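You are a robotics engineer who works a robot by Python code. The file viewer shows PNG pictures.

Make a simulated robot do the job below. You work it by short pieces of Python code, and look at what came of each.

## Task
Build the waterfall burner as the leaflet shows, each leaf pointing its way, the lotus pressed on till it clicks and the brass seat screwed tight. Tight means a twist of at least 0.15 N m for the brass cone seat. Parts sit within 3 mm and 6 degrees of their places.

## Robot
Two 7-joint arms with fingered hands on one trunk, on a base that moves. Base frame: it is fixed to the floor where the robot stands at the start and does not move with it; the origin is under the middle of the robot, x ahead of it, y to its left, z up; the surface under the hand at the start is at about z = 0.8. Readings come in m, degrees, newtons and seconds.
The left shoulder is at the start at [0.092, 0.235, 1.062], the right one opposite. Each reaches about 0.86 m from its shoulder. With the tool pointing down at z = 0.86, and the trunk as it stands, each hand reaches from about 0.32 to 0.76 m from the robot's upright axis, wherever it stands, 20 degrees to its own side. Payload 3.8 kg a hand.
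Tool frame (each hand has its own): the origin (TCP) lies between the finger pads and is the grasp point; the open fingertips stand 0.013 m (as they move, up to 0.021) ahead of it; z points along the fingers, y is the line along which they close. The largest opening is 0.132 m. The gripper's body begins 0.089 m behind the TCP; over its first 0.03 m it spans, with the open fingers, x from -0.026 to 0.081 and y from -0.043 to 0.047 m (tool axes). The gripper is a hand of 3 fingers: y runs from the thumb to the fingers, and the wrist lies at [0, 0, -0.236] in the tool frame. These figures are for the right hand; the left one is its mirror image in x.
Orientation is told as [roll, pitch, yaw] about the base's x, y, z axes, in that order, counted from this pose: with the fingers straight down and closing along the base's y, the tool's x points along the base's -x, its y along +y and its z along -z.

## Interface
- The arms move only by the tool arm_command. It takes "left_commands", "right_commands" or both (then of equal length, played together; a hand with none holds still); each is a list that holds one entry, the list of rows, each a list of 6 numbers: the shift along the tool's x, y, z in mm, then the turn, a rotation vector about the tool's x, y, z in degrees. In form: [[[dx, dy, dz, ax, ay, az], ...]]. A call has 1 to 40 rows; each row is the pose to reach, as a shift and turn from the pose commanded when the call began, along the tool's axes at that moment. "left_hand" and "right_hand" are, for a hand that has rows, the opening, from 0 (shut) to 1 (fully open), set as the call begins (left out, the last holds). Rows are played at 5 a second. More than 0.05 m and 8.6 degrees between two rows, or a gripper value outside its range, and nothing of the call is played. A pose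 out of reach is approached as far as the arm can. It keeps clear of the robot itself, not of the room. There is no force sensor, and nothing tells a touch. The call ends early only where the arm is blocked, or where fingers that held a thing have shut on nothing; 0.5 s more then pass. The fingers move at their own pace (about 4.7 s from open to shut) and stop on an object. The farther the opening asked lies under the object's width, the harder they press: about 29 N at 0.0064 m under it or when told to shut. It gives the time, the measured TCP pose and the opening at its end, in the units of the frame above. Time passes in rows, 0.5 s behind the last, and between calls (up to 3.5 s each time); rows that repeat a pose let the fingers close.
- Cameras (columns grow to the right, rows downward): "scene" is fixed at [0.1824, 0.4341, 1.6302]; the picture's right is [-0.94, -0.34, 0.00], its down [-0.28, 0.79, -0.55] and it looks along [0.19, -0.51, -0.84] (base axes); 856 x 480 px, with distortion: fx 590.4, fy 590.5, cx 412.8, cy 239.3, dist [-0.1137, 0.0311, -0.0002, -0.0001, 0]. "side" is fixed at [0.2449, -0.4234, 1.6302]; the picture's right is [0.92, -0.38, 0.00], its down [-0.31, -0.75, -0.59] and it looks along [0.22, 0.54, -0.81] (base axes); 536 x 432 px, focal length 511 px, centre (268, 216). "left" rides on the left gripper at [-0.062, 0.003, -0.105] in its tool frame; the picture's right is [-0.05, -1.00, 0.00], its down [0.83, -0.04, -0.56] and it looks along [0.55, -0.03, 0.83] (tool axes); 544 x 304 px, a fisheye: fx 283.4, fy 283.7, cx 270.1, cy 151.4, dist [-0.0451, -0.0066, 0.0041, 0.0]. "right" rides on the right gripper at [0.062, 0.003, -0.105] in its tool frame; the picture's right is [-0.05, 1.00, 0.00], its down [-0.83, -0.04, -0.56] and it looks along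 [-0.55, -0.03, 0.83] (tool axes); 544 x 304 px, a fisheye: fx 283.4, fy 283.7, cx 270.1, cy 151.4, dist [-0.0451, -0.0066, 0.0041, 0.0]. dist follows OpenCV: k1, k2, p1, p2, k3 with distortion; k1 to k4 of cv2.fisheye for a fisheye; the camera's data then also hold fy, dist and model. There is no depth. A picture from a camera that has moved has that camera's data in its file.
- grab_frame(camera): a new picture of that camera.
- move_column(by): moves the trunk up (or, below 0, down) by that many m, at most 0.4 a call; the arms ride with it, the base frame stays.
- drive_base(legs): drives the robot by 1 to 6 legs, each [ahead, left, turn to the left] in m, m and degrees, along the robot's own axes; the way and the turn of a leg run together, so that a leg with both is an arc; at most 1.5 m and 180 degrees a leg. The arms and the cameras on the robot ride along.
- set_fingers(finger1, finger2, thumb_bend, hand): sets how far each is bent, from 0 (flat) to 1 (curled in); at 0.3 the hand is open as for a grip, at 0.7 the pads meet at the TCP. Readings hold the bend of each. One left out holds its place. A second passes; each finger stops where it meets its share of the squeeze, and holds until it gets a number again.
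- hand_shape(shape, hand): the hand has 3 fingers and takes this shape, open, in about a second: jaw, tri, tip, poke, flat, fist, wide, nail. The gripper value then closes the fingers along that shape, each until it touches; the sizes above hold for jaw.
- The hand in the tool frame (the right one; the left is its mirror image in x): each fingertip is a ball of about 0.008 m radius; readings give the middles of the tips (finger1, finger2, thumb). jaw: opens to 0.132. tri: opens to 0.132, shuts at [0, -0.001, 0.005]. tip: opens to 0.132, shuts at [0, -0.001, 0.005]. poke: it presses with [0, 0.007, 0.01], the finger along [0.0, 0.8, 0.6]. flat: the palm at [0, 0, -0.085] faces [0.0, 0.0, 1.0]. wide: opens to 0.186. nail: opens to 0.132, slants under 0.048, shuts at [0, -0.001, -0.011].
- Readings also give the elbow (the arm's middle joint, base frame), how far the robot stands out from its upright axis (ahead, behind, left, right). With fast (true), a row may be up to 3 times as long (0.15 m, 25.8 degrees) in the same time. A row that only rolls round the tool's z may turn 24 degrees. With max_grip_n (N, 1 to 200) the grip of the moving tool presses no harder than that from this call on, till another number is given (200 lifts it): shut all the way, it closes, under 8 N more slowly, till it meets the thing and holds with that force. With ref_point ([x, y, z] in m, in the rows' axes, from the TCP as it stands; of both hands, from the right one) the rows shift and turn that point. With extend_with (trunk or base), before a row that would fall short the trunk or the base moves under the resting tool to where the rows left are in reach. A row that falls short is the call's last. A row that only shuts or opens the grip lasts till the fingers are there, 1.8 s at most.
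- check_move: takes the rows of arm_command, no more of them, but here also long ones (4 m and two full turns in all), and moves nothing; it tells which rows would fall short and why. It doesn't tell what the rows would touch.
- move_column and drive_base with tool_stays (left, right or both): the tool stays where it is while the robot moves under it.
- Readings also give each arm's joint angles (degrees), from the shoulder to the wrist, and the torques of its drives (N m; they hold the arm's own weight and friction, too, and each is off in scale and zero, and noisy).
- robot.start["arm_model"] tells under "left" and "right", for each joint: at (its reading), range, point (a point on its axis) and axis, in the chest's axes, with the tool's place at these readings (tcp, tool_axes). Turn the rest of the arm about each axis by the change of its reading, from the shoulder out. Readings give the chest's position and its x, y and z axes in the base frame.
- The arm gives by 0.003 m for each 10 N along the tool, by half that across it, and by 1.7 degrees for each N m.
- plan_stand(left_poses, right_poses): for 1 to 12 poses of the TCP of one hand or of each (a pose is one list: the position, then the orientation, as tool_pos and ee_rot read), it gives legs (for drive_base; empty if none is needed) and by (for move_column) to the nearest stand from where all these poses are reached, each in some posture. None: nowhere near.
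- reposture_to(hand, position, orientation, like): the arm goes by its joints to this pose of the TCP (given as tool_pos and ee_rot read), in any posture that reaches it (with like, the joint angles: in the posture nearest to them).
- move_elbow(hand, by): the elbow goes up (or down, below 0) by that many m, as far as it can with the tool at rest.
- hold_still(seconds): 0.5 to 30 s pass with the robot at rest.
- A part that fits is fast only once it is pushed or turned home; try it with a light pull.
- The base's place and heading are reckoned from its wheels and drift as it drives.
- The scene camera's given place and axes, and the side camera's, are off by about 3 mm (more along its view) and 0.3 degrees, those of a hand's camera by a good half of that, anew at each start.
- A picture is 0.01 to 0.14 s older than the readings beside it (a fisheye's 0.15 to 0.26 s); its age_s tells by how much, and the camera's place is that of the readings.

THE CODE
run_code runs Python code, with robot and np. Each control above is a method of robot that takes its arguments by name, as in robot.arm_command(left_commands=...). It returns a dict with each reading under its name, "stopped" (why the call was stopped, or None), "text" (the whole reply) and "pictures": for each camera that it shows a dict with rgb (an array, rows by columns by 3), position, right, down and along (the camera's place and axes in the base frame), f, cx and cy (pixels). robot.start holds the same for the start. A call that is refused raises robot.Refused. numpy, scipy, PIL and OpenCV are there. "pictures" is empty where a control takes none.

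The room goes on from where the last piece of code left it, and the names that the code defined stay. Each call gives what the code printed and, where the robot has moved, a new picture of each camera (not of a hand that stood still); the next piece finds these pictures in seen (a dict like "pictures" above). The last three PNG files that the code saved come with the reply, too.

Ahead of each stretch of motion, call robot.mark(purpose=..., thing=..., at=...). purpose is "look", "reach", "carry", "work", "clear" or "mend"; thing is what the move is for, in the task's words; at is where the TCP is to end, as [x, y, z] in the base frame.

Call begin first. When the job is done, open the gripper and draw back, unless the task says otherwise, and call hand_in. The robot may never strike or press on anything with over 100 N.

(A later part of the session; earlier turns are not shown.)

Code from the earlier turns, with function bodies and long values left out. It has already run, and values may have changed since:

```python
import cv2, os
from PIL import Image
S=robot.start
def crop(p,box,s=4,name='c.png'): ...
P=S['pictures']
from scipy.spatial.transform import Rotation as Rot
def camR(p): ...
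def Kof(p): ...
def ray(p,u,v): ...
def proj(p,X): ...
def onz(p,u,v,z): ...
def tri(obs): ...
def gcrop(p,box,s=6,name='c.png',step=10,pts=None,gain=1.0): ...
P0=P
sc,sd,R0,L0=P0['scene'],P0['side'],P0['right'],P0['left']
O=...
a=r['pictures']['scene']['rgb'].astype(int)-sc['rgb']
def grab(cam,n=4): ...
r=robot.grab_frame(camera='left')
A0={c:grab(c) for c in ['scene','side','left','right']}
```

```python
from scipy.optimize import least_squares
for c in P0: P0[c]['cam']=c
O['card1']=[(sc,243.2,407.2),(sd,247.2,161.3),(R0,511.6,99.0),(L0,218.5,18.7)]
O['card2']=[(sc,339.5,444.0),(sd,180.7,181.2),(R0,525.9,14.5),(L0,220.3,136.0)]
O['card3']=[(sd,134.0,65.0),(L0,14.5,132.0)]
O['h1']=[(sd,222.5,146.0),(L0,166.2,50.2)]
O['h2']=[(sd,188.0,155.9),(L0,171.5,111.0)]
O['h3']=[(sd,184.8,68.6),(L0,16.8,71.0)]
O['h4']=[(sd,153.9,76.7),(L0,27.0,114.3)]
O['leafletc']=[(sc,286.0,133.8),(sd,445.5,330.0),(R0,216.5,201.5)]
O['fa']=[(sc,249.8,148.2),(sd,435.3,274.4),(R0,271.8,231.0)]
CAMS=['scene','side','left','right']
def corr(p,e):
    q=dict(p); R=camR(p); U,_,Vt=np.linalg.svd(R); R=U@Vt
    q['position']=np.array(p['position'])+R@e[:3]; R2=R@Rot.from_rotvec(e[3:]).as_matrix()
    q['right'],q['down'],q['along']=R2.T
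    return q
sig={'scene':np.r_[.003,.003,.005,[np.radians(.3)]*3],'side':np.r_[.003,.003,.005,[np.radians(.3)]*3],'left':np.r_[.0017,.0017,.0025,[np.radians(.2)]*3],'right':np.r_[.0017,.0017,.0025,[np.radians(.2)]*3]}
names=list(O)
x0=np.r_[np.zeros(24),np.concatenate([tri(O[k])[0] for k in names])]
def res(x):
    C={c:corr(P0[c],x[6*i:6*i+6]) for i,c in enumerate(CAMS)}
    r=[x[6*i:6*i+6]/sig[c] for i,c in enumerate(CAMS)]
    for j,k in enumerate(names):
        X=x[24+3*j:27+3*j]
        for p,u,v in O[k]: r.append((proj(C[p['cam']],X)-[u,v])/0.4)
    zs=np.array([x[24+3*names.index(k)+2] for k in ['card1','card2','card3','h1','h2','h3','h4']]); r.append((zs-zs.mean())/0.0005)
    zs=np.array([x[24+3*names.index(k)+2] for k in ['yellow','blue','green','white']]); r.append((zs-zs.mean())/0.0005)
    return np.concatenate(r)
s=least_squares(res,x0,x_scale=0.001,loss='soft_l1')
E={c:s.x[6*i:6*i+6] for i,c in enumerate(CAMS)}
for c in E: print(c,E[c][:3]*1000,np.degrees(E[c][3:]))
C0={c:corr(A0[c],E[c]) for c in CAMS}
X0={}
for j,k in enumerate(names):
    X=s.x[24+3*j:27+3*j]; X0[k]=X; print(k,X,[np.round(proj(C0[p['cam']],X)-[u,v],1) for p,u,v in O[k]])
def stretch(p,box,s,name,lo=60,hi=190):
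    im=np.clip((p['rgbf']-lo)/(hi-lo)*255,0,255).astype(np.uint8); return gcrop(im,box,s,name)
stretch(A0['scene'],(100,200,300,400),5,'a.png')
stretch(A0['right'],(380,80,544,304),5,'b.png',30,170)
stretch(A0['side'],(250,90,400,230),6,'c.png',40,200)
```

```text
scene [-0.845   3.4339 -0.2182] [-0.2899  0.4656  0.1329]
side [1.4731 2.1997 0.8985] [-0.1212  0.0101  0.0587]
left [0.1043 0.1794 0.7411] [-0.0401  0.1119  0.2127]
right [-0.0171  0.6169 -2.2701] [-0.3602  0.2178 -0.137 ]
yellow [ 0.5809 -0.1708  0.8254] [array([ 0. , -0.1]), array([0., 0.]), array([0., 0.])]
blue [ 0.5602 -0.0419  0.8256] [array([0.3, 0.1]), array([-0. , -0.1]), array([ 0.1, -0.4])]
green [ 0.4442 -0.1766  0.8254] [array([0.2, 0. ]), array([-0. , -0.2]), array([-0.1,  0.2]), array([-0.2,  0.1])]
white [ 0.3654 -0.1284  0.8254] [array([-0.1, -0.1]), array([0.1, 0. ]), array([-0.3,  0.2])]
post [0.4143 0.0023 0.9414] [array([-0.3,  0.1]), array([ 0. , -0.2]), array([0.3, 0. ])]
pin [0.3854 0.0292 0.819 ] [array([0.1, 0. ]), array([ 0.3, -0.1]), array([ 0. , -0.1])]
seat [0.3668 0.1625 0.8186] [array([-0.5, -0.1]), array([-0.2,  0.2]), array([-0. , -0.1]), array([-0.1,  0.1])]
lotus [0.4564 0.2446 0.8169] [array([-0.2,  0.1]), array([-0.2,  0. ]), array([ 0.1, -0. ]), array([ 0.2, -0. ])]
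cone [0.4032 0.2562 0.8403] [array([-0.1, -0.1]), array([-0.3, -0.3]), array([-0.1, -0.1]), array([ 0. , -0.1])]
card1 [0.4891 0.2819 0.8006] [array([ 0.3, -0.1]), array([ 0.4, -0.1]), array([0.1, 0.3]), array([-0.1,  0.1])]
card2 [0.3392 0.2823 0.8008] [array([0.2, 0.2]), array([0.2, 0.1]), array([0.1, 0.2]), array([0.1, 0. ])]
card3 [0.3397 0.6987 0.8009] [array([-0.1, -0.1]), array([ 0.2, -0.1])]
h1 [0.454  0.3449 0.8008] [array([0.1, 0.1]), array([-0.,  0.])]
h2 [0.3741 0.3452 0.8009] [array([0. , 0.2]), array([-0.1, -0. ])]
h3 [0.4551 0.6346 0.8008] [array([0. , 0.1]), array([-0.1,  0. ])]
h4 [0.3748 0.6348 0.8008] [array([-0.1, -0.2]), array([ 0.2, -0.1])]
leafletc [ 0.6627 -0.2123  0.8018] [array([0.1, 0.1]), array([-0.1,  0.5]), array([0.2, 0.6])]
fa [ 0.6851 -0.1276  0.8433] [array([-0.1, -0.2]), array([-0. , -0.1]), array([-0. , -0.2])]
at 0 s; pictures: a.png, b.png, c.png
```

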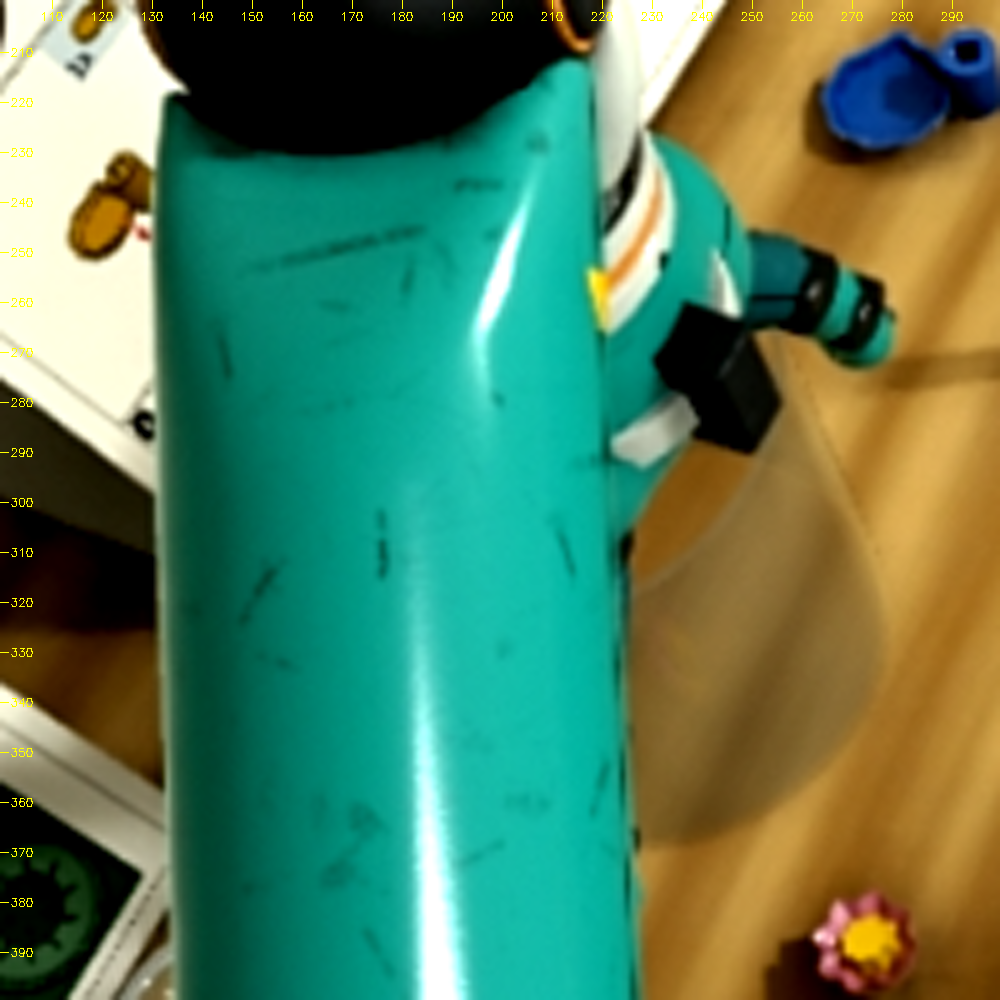

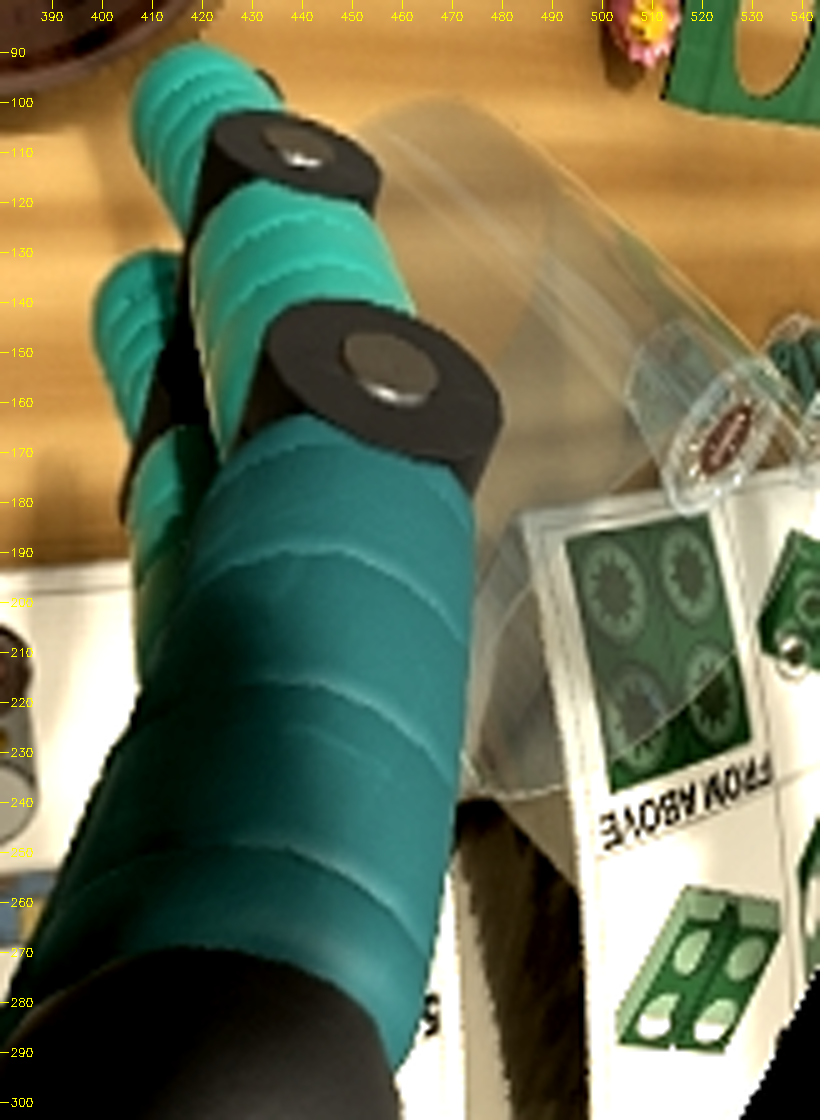

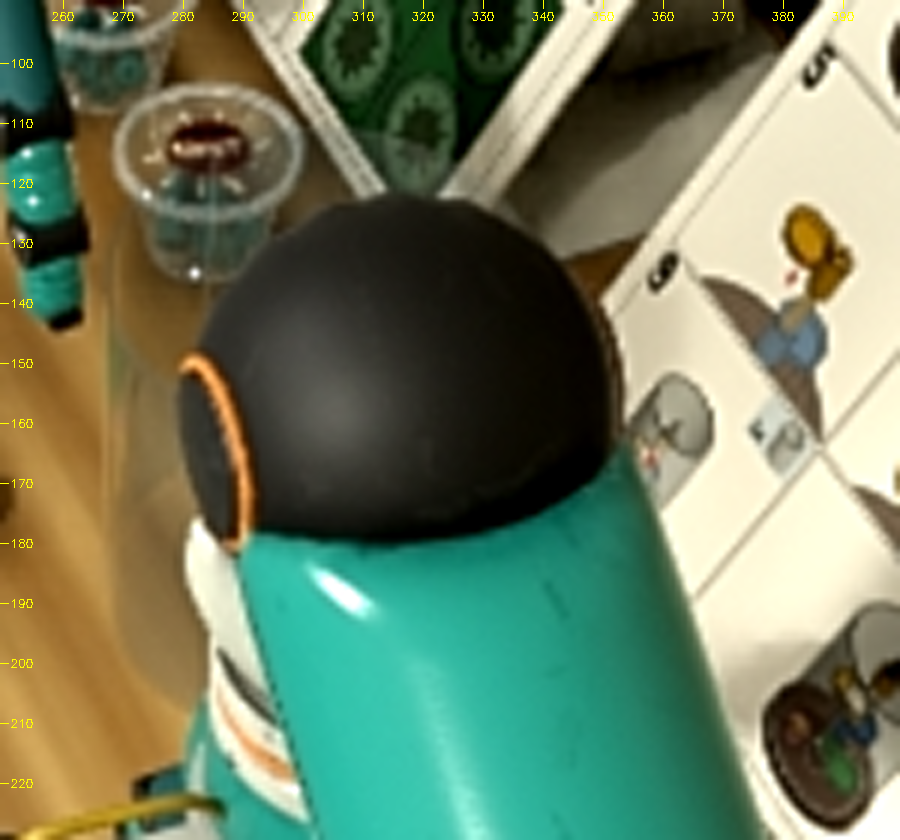

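```python
def circ(c,r,n=90):
    t=np.linspace(0,2*np.pi,n,endpoint=False); return np.c_[c[0]+r*np.cos(t),c[1]+r*np.sin(t),np.full(n,c[2])]
bot=[('scene',276.5,329.5),('scene',271.9,344.5),('scene',259.5,357.5),('scene',243.5,366.5),('scene',229.5,368.5),('right',451.5,104.5),('right',459.5,99.9),('right',467.5,98.9),('side',267.8,191.2),('side',272,202),('side',280.3,209.2)]
top=[('left',374.5,49.3),('left',309.5,32.5),('left',272,.8),('left',434.5,27),('left',453,.8),('right',526.5,209.5),('right',501.5,231.5),('right',481.5,238.9)]
def f(x):
    return [np.hypot(*(onz(C0[c],u,v,.8)[:2]-x[:2]))-x[2] for c,u,v in bot]+[np.hypot(*(onz(C0[c],u,v,x[3])[:2]-x[:2]))-x[2] for c,u,v in top]
s=least_squares(f,[.54,.14,.06,.98]); print(s.x,s.fun*1000); G=s.x
def ortho(p,c,half,z,res=0.0002,gain=1.0):
    n=int(2*half/res); g=(np.arange(n)+.5)*res-half
    X=np.stack([c[0]-g[:,None]+0*g[None,:],c[1]-g[None,:]+0*g[:,None],np.full((n,n),z)],-1)  # up=+x, left=+y
    uv=proj(p,X).astype(np.float32)
    im=cv2.remap(p.get('rgbf',p['rgb']).astype(np.float32),uv[...,0],uv[...,1],cv2.INTER_CUBIC)
    return np.ascontiguousarray((255*np.clip(im/255,0,1)**(1/gain)).astype(np.uint8))
D=np.array([.4143,.0023])
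ims=[]
for c in CAMS:
    im=ortho(C0[c],D,.09,.812,.0003,1.6)
    for r_ in (.06,.07,.08): 
        for q in circ([300,300,0],r_/.0003,36): cv2.circle(im,(int(q[0]),int(q[1])),1,(255,0,0),-1)
    ims.append(im)
Image.fromarray(np.vstack([np.hstack(ims[:2]),np.hstack(ims[2:])])).save('a.png')
ims=[]
for k in ['green','blue','yellow','white']:
    ims.append(np.hstack([ortho(C0[c],X0[k]+[.015,0,0],.04,.8254,.00025,1.3) for c in CAMS]))
Image.fromarray(np.vstack(ims)).save('b.png')
# rectified leaflet
c1=X0['leafletc']; c2,_=tri([(C0['scene'],177.3,1.0),(C0['scene'],177.3,1.0),(C0['side'],560,238)]) if False else (None,None)
tl,e=tri([(C0['scene'],-2,197),(C0['side'],424,40.2)]); print(tl,e)
up=np.array([tl[0]-c1[0],0,tl[2]-c1[2]]); H=np.linalg.norm(up); up/=H; Wd=tl[1]-c1[1]; print(H,Wd,up)
def rect(p,res=.0004):
    a=np.arange(0,H,res)[::-1]; b=np.arange(0,Wd,res)[::-1]
    X=c1+a[:,None,None]*up+b[None,:,None]*np.array([0,1,0.])
    uv=proj(p,X).astype(np.float32); return np.clip(cv2.remap(p['rgbf'],uv[...,0],uv[...,1],cv2.INTER_CUBIC),0,255).astype(np.uint8)
Image.fromarray(np.vstack([rect(C0['scene']),rect(C0['side'])])).save('c.png')
```

```text
[0.562  0.1744 0.0676 0.9506] [-1.2014  0.7922  0.0156  0.7829  0.0547 -1.0626  0.1392 -0.7481 -2.1664  0.7549  2.1429 -0.2653  0.2073  0.2727  0.2143  0.3274  0.6505 -0.8376
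 -0.0731]
[0.8128 0.2084 1.0647] [array([-0., -0.]), array([-0.,  0.])]
0.3027740538529963 0.4206823177546469 [0.4958 0.     0.8685]
at 0 s; pictures: a.png, b.png, c.png
```

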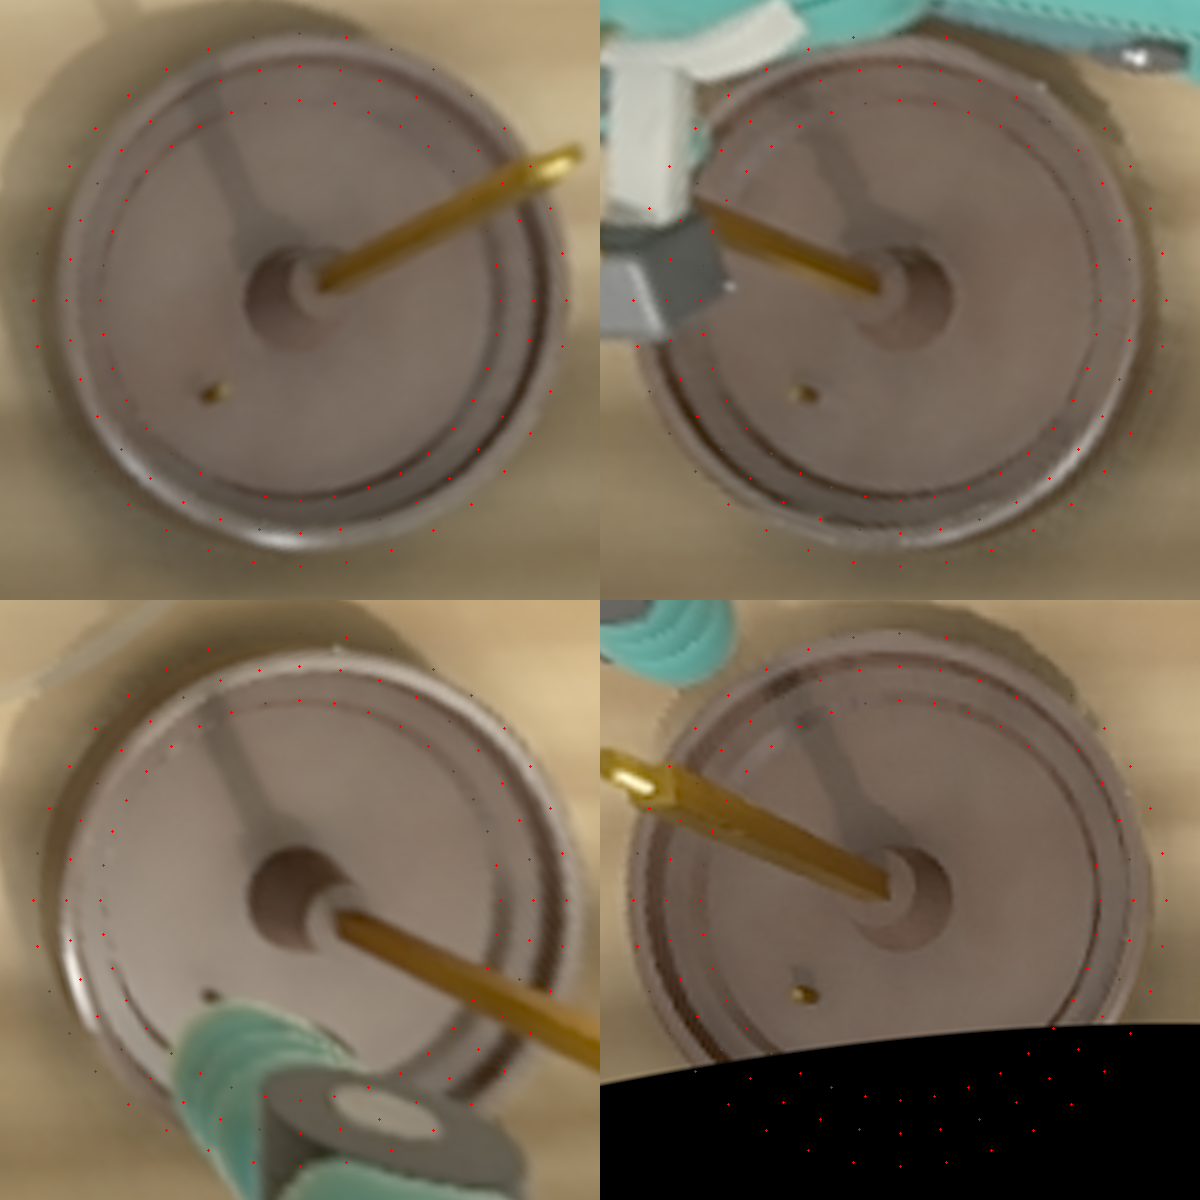

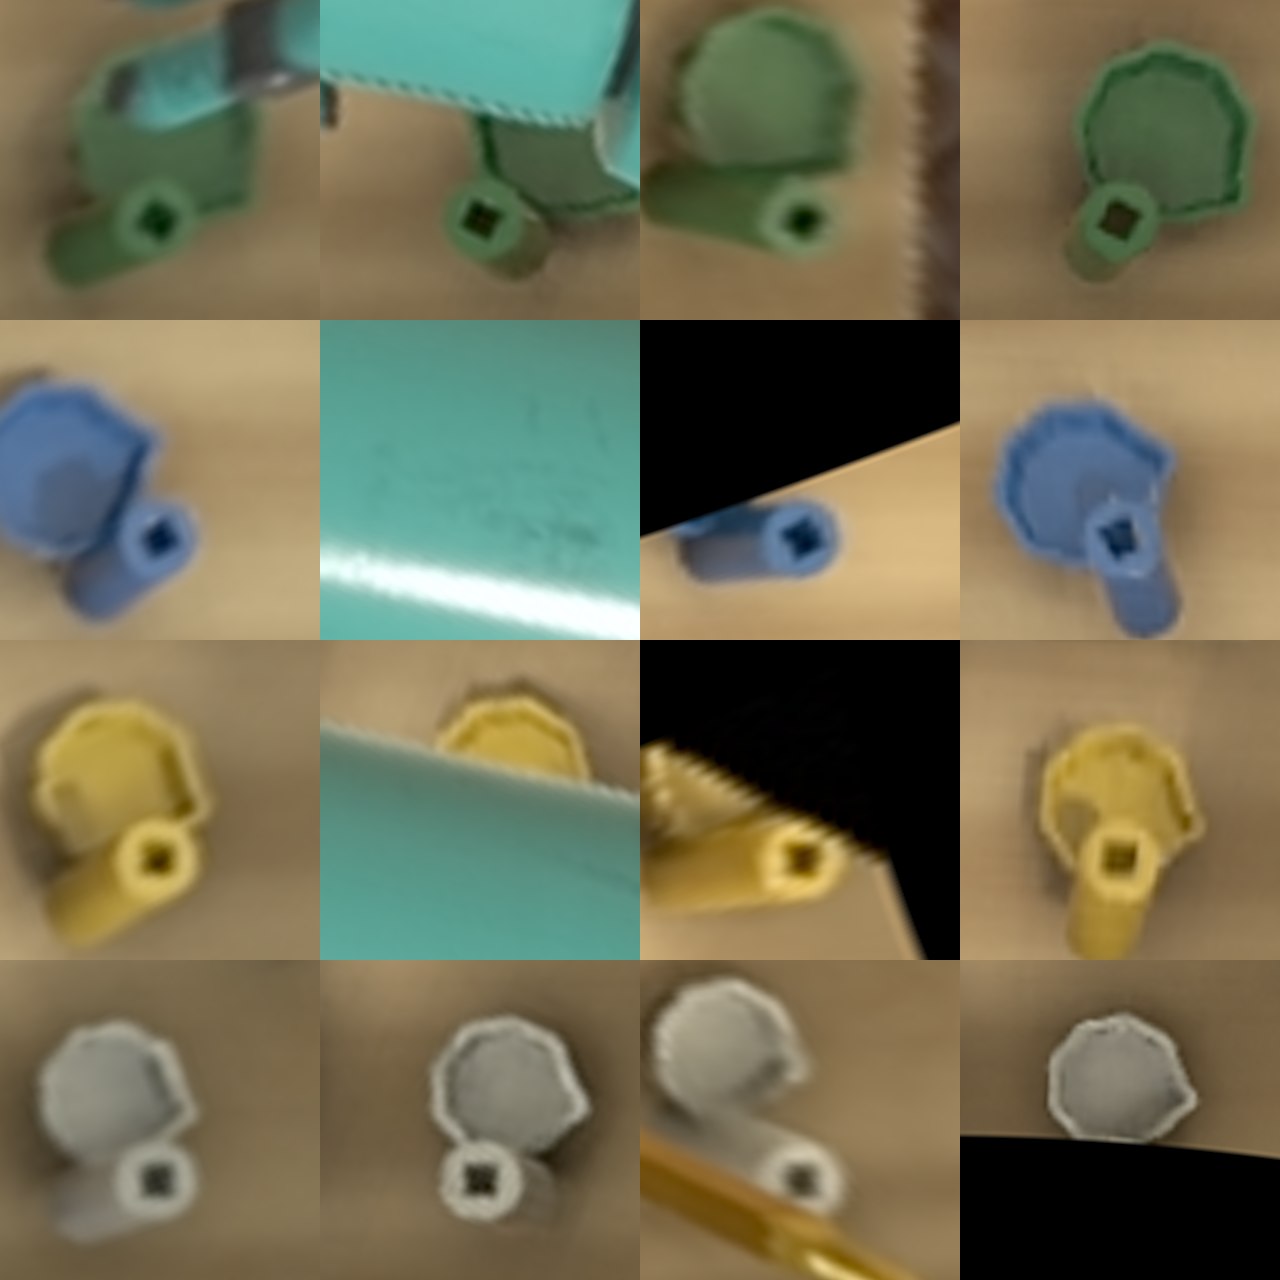

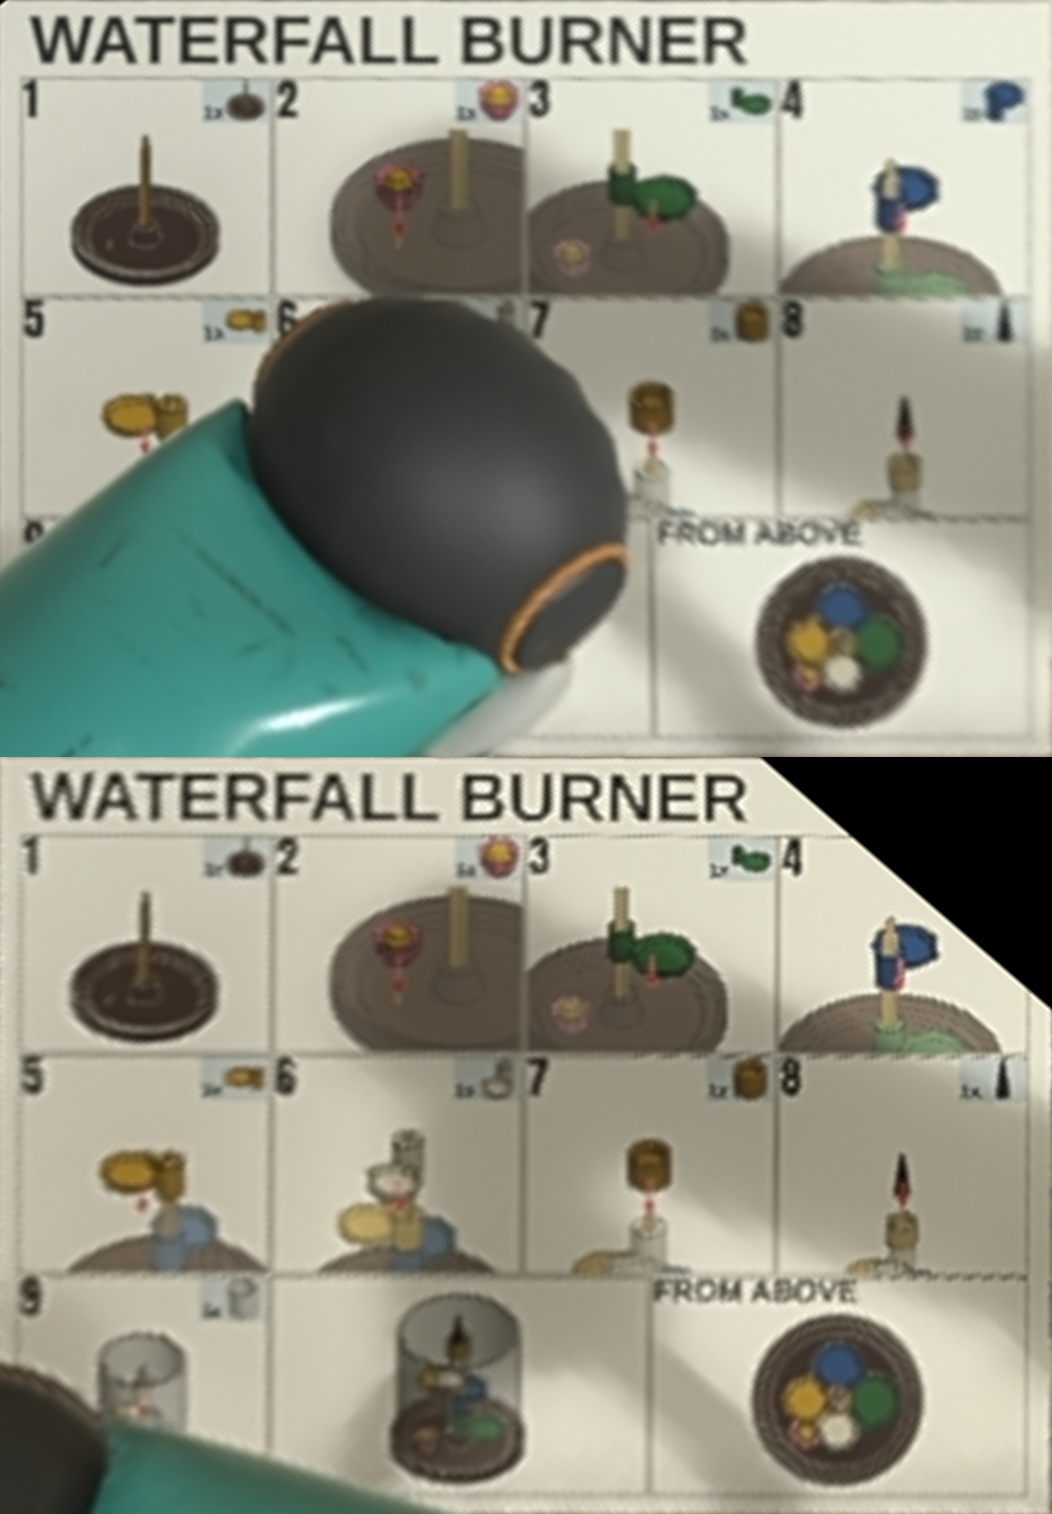

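```python
AM=S['arm_model']
RD=np.diag([-1.,1,-1])
def Rof(rpy): return Rot.from_euler('xyz',rpy,degrees=True).as_matrix()@RD
def rpyof(R): return Rot.from_matrix(R@RD.T).as_euler('xyz',degrees=True)
def fk(h,q,rd=None,full=False):
    rd=rd or LAST; m=AM[h]; R=np.eye(3); t=np.zeros(3); pts=[]
    for i in range(7):
        a=np.array(m['axis'][i]); a=a/np.linalg.norm(a); p=np.array(m['point'][i]); pts.append(R@p+t)
        Ri=Rot.from_rotvec(a*np.radians(q[i]-m['at'][i])).as_matrix()
        t=R@(p-Ri@p)+t; R=R@Ri
    Cx=np.array(rd['chest axes']).T; c=np.array(rd['chest position'])
    pos=c+Cx@(R@np.array(m['tcp'])+t); Rt=Cx@R@np.array(m['tool_axes']).T
    return (pos,Rt,[c+Cx@p for p in pts]) if full else (pos,Rt)
LAST=S
def ik(h,pos,rpy,q0=None):
    q0=np.array(q0 if q0 is not None else LAST[h+'_joint angles'],float); Rg=Rof(rpy); rg=np.array(AM[h]['range']); rg[6]=[-400,400]
    def f(q):
        p,R=fk(h,q); return np.r_[(p-pos)*1000,np.degrees(Rot.from_matrix(R@Rg.T).as_rotvec())*3,(q-q0)[:6]*0.01]
    q1=q0.copy(); q1[6]+=(rpy[2]-LAST[h+'_ee_rot'][2])*(1 if h=='left' else -1)
    s=least_squares(f,np.clip(q1,rg[:,0]+.01,rg[:,1]-.01),bounds=(rg[:,0],rg[:,1])); return np.round(s.x,1),round(np.abs(s.fun[:6]).max(),2),fk(h,s.x,full=True)[2][3]
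for h,p,y in [('left',[.456,.2446,.815],120),('left',[.385,.029,.825],137),('left',[.414,.002,.945],0),('left',[.414,.002,1.0],0),('left',[.414,.067,1.14],0),('left',[.367,.1625,.815],90),
              ('right',[.444,-.177,.825],-20),('right',[.414,.002,.98],-88),('right',[.414,.002,.86],-88),('right',[.414,.002,.98],182),('right',[.414,.002,.98],-178),('right',[.58,-.17,.825],0),('right',[.414,-.075,.82],0)]:
    print(h,p,y,*ik(h,np.array(p),[0,0,y]))
for k,o in {'gsp':[('scene',388.8,159.5),('right',188.3,73.2)],'bsp':[('scene',279.6,205.8),('right',323.5,164.8)],'wsp':[('scene',412.2,195.3),('right',237.5,11),('side',282.8,356)],'ysp':[('scene',311.5,145.3),('right',219.8,173.8)]}.items():
    print(k,*tri([(C0[c],u,v) for c,u,v in o]))
a=gcrop(A0['right'],(460,0,544,104),10,None,gain=1.4)
Image.fromarray(a).save('a.png')
gcrop(A0['scene'],(95,95,145,170),12,'b.png',gain=1.4)
```

```text
left [0.456, 0.2446, 0.815] 120 [ 85.7  77.5 -52.5 118.9 -91.5  91.9  91.5] 0.0 [0.2881 0.492  1.0422]
left [0.385, 0.029, 0.825] 137 [100.9  42.4 -61.5 120.7 -94.9 100.6 145.5] 0.0 [0.399  0.3231 1.0089]
left [0.414, 0.002, 0.945] 0 [115.6  39.5 -55.2 107.8 -81.6 107.7   5.3] 0.0 [0.4111 0.2857 1.0866]
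left [0.414, 0.002, 1.0] 0 [121.6  39.6 -52.5 103.4 -76.1 111.4   4.8] 0.0 [0.4082 0.2779 1.121 ]
left [0.414, 0.067, 1.14] 0 [143.   53.1 -61.2  92.2 -57.9 115.   -7.6] 0.0 [0.3541 0.3244 1.2363]
left [0.367, 0.1625, 0.815] 90 [ 88.2  67.7 -53.7 136.2 -92.9  96.6  87.4] 0.0 [0.3243 0.4567 1.0184]
right [0.444, -0.177, 0.825] -20 [ 90.3  66.7 -52.9 120.6  87.3 -97.6   3.3] 0.0 [ 0.3311 -0.4513  1.0236]
right [0.414, 0.002, 0.98] -88 [ 118.9   38.2  -52.4  104.5  101.1 -111.1   93.4] 0.0 [ 0.4112 -0.2751  1.104 ]
right [0.414, 0.002, 0.86] -88 [ 106.6   37.6  -59.9  110.7   88.  -102.9   93. ] 0.0 [ 0.4098 -0.2898  1.031 ]
right [0.414, 0.002, 0.98] 182 [ 118.9   38.2  -52.4  104.5  101.1 -111.1 -176.6] 0.0 [ 0.4112 -0.2751  1.104 ]
right [0.414, 0.002, 0.98] -178 [ 118.9   38.2  -52.4  104.5  101.1 -111.1  183.4] 0.0 [ 0.4112 -0.2751  1.104 ]
right [0.58, -0.17, 0.825] 0 [ 99.4  54.6 -58.4  86.3  83.4 -97.  -37.5] 0.0 [ 0.3766 -0.3867  1.0286]
right [0.414, -0.075, 0.82] 0 [  96.9   49.8  -58.5  120.2   84.5 -100.3   -0.4] 0.0 [ 0.3824 -0.368   1.0058]
gsp [ 0.4538 -0.2134  0.8073] [array([0., 0.]), array([0. , 0.1])]
bsp [ 0.5943 -0.0522  0.8076] [array([0.2, 0.2]), array([-0.1,  0.3])]
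wsp [ 0.3862 -0.1495  0.8089] [array([-0.1,  0.1]), array([-0.2, -0.7]), array([ 0.4, -0.2])]
ysp [ 0.6003 -0.1958  0.8098] [array([0., 0.]), array([-0.,  0.])]
at 0 s; pictures: a.png, b.png
```

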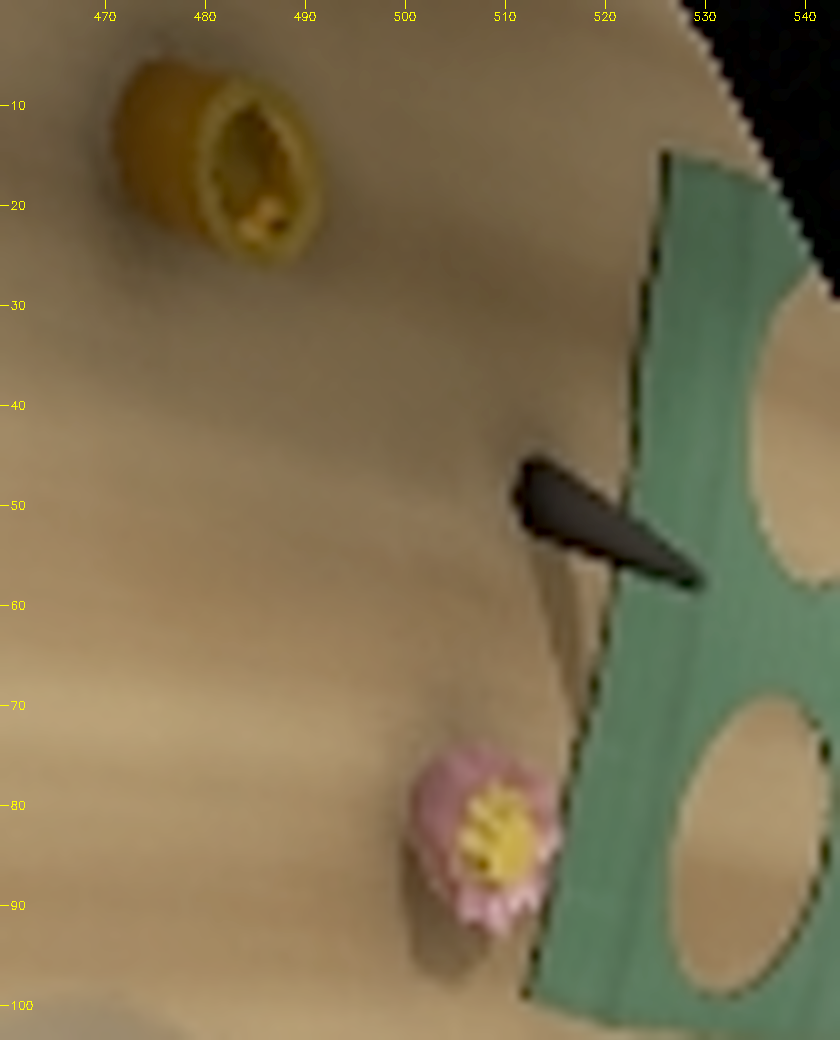

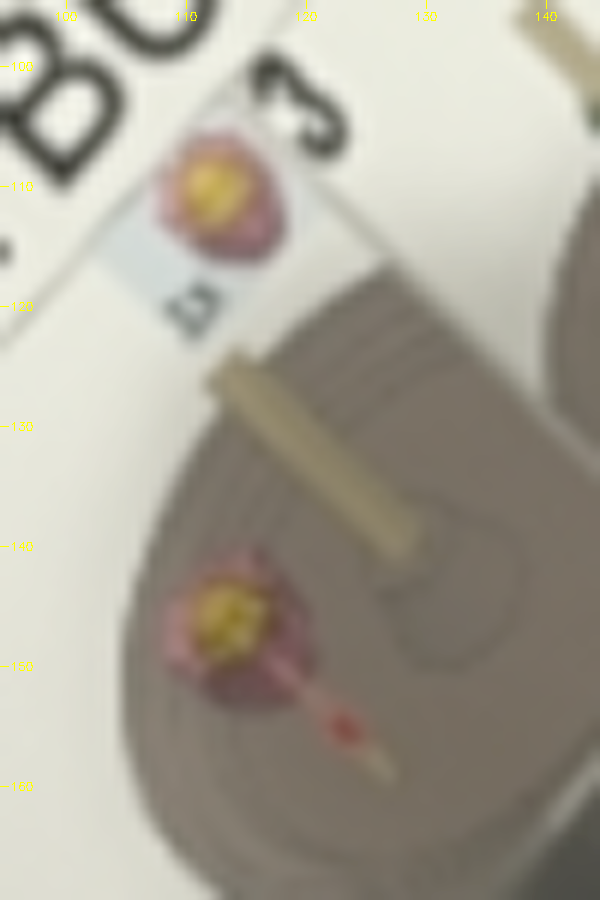

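```python
from scipy.interpolate import PchipInterpolator
CMD={'left':np.array([0.4637,0.2245,1.0077,0,0,0.]),'right':np.array([0.4232,-0.1182,1.0078,0,0,0.])}
LOG=[]; PICS=[]
def rows_from(h,poses):
    p0=CMD[h][:3]; R0=Rof(CMD[h][3:]); out=[]
    for q in poses:
        out.append([float(v) for v in np.r_[R0.T@(q[:3]-p0)*1000,np.degrees(Rot.from_matrix(R0.T@Rof(q[3:])).as_rotvec())]])
    return out
def plan(h,wps,v=0.028,w=7.5,n=None,ease=True):
    W=np.array([CMD[h]]+[np.array(x,float) for x in wps])
    d=np.maximum(np.linalg.norm(np.diff(W[:,:3],axis=0),axis=1)/v,np.linalg.norm(np.diff(W[:,3:],axis=0),axis=1)/w)+1e-6
    t=np.r_[0,np.cumsum(d)]; F=PchipInterpolator(t,W,axis=0)
    tt=np.linspace(0,t[-1],600); Q=F(tt)
    c=np.r_[0,np.cumsum(np.maximum(np.linalg.norm(np.diff(Q[:,:3],axis=0),axis=1)/v,np.linalg.norm(np.diff(Q[:,3:],axis=0),axis=1)/w)+1e-9)]
    if n is None: n=int(np.ceil(c[-1]+(1.7 if ease else 0)))
    wt=np.ones(n)
    if ease and n>=3:
        wt[0]=.45; wt[-1]=.3
        if n>=5: wt[1]=.85; wt[-2]=.7
    u=np.cumsum(wt)/wt.sum()*c[-1]
    return [F(np.interp(x,c,tt)) for x in u]
def show(r,hs=('left','right')):
    print('t',r['time'],'stopped',r['stopped'])
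    for h in hs:
        print(h,'cmd',CMD[h],'| err mm',np.round((np.array(r[h+'_tool_pos'])-CMD[h][:3])*1000,1),'rot',r[h+'_ee_rot'],'w',r[h+'_width'])
        print('   q',r[h+'_joint angles'],'tau',r[h+'_joint torques']); print('   tips',r[h+'_fingertips'],r[h+'_bend'])
def play(L=None,R=None,lh=None,rh=None,quiet=False,**kw):
    global LAST
    n=max(len(L or []),len(R or [])); a={}
    if L: L=list(L)+[L[-1]]*(n-len(L)); a['left_commands']=[rows_from('left',L)]
    if R: R=list(R)+[R[-1]]*(n-len(R)); a['right_commands']=[rows_from('right',R)]
    if lh is not None: a['left_hand']=float(lh)
    if rh is not None: a['right_hand']=float(rh)
    r=robot.arm_command(**a,**kw)
    if L: CMD['left']=np.array(L[-1],float)
    if R: CMD['right']=np.array(R[-1],float)
    LAST=r; LOG.append(({k:v for k,v in r.items() if k!='pictures'},{h:CMD[h].copy() for h in CMD}))
    if not quiet or r['stopped']: show(r,[h for h,x in (('left',L),('right',R)) if x])
    if r['stopped']: print(r['text']); raise RuntimeError('stopped')
    return r
def op(w): return w/0.132
def snap(cam,tag,n=4):
    p=grab(cam,n); p['tag']=tag; p['rd']={k:v for k,v in LAST.items() if k!='pictures'}
    if cam in CMD: p['cmd']=CMD[cam].copy()
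    PICS.append(p); return p
for c in A0:
    A0[c]['tag']='start'; A0[c]['rd']={k:v for k,v in S.items() if k!='pictures'}
    if c in CMD: A0[c]['cmd']=CMD[c].copy()
    PICS.append(A0[c])
Lp=plan('left',[[.459,.238,.975,0,0,80],[.4564,.2446,.865,0,0,137]])
Rp=plan('right',[[.4442,-.1766,.875,0,0,-20]],n=len(Lp))
print(len(Lp)); print(robot.check_move(left_commands=[rows_from('left',Lp)],right_commands=[rows_from('right',Rp)])['text'])
robot.mark(purpose='reach',thing='lotus',at=[.4564,.2446,.816])
r=play(Lp,Rp,lh=op(.05),rh=op(.04))
print(r['text'])
l1=snap('left','lotus_hover'); r1=snap('right','green_hover'); s1=snap('scene','1'); d1=snap('side','1')
for p in PICS:
    if 'cmd' in p:
        h=p['cam']; R=Rof(p['rd'][h+'_ee_rot']); Rc=Rof(p['cmd'][3:])
        print(h,R.T@(p['position']-p['rd'][h+'_tool_pos']),Rc.T@(p['position']-p['cmd'][:3]),Rc.T@p['along'],Rc.T@p['right'])
gcrop(l1,(150,20,400,200),5,'a.png',gain=1.3)
gcrop(r1,(150,20,400,200),5,'b.png',gain=1.3)
```

```text
20
every row is in reach
left fingertips at the last pose, as now bent (base frame): [[0.397, 0.198, 0.86], [0.415, 0.182, 0.86], [0.508, 0.299, 0.861]]
right fingertips at the last pose, as now bent (base frame): [[0.459, -0.103, 0.87], [0.481, -0.111, 0.87], [0.419, -0.247, 0.871]]
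t 4.5 stopped None
left cmd [  0.4564   0.2446   0.865    0.       0.     137.    ] | err mm [-2.1 -0.7 -0.3] rot [0.1, 0.2, 137.0] w 0.05
   q [108.1, 83.6, -72.5, 119.2, -81.2, 86.3, 107.7] tau [12.28, 3.72, 5.43, -0.57, -0.03, 0.06, 0.0]
   tips [[-0.0122, 0.0329, 0.0047], [0.0119, 0.0335, 0.0046], [-0.0006, -0.0336, 0.0036]] [0.55, 0.55, 0.55]
right cmd [  0.4442  -0.1766   0.875    0.       0.     -20.    ] | err mm [-0.9 -1.   0.1] rot [-0.1, 0.0, -20.0] w 0.04
   q [104.2, 71.5, -61.9, 120.2, 96.8, -94.4, 3.4] tau [12.98, 5.01, 6.68, 0.44, -0.05, -0.04, 0.11]
   tips [[0.0123, 0.0267, 0.0053], [-0.012, 0.027, 0.0051], [0.0003, -0.0284, 0.0034]] [0.58, 0.58, 0.58]
time: 4.5
left_tool_pos: [0.4543, 0.2439, 0.8647]
left_ee_rot: [0.1, 0.2, 137.0]
left_width: 0.05
left_shape: jaw
left_bend: [0.55, 0.55, 0.55]
left_fingertips: [[-0.0122, 0.0329, 0.0047], [0.0119, 0.0335, 0.0046], [-0.0006, -0.0336, 0.0036]]
left_joint angles: [108.1, 83.6, -72.5, 119.2, -81.2, 86.3, 107.7]
left_joint torques: [12.28, 3.72, 5.43, -0.57, -0.03, 0.06, 0.0]
left_elbow: [0.2853, 0.4904, 1.1145]
right_tool_pos: [0.4433, -0.1776, 0.8751]
right_ee_rot: [-0.1, 0.0, -20.0]
right_width: 0.04
right_shape: jaw
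right_bend: [0.58, 0.58, 0.58]
right_fingertips: [[0.0123, 0.0267, 0.0053], [-0.012, 0.027, 0.0051], [0.0003, -0.0284, 0.0034]]
right_joint angles: [104.2, 71.5, -61.9, 120.2, 96.8, -94.4, 3.4]
right_joint torques: [12.98, 5.01, 6.68, 0.44, -0.05, -0.04, 0.11]
right_elbow: [0.3329, -0.4523, 1.0856]
left joints allow a turn about the tool's z of: [280.0, -60.0]
right joints allow a turn about the tool's z of: [170.0, -170.0]
trunk travel left (down, up): [-0.359, 0.123]
robot x, y, heading: [-0.0033, 0.0013, 0.2]
stands out: [0.511, 0.28, 0.559, 0.516]
chest position: [0.0448, 0.0006, 1.0574]
chest axes: [[0.8808, 0.0, -0.4735], [0.0, 1.0, -0.0001], [0.4735, 0.0001, 0.8808]]
left [-0.0639  0.0039 -0.1059] [-0.0634  0.0041 -0.1058] [ 0.5541 -0.0289  0.832 ] [-0.052  -0.9986  0.    ]
right [ 0.0617  0.0038 -0.1035] [ 0.0618  0.0041 -0.1041] [-0.5544 -0.0306  0.8316] [-0.0548  0.9984  0.0001]
left [-0.0598  0.0022 -0.106 ] [-0.0613  0.0039 -0.1055] [ 0.5561 -0.0255  0.8307] [-0.0511 -0.9986  0.0037]
right [ 0.062   0.0042 -0.1047] [ 0.0625  0.0031 -0.1048] [-0.5537 -0.0302  0.8322] [-0.0519  0.9987  0.0018]
at 4 s; pictures: scene, right, left, side, a.png, b.png
```

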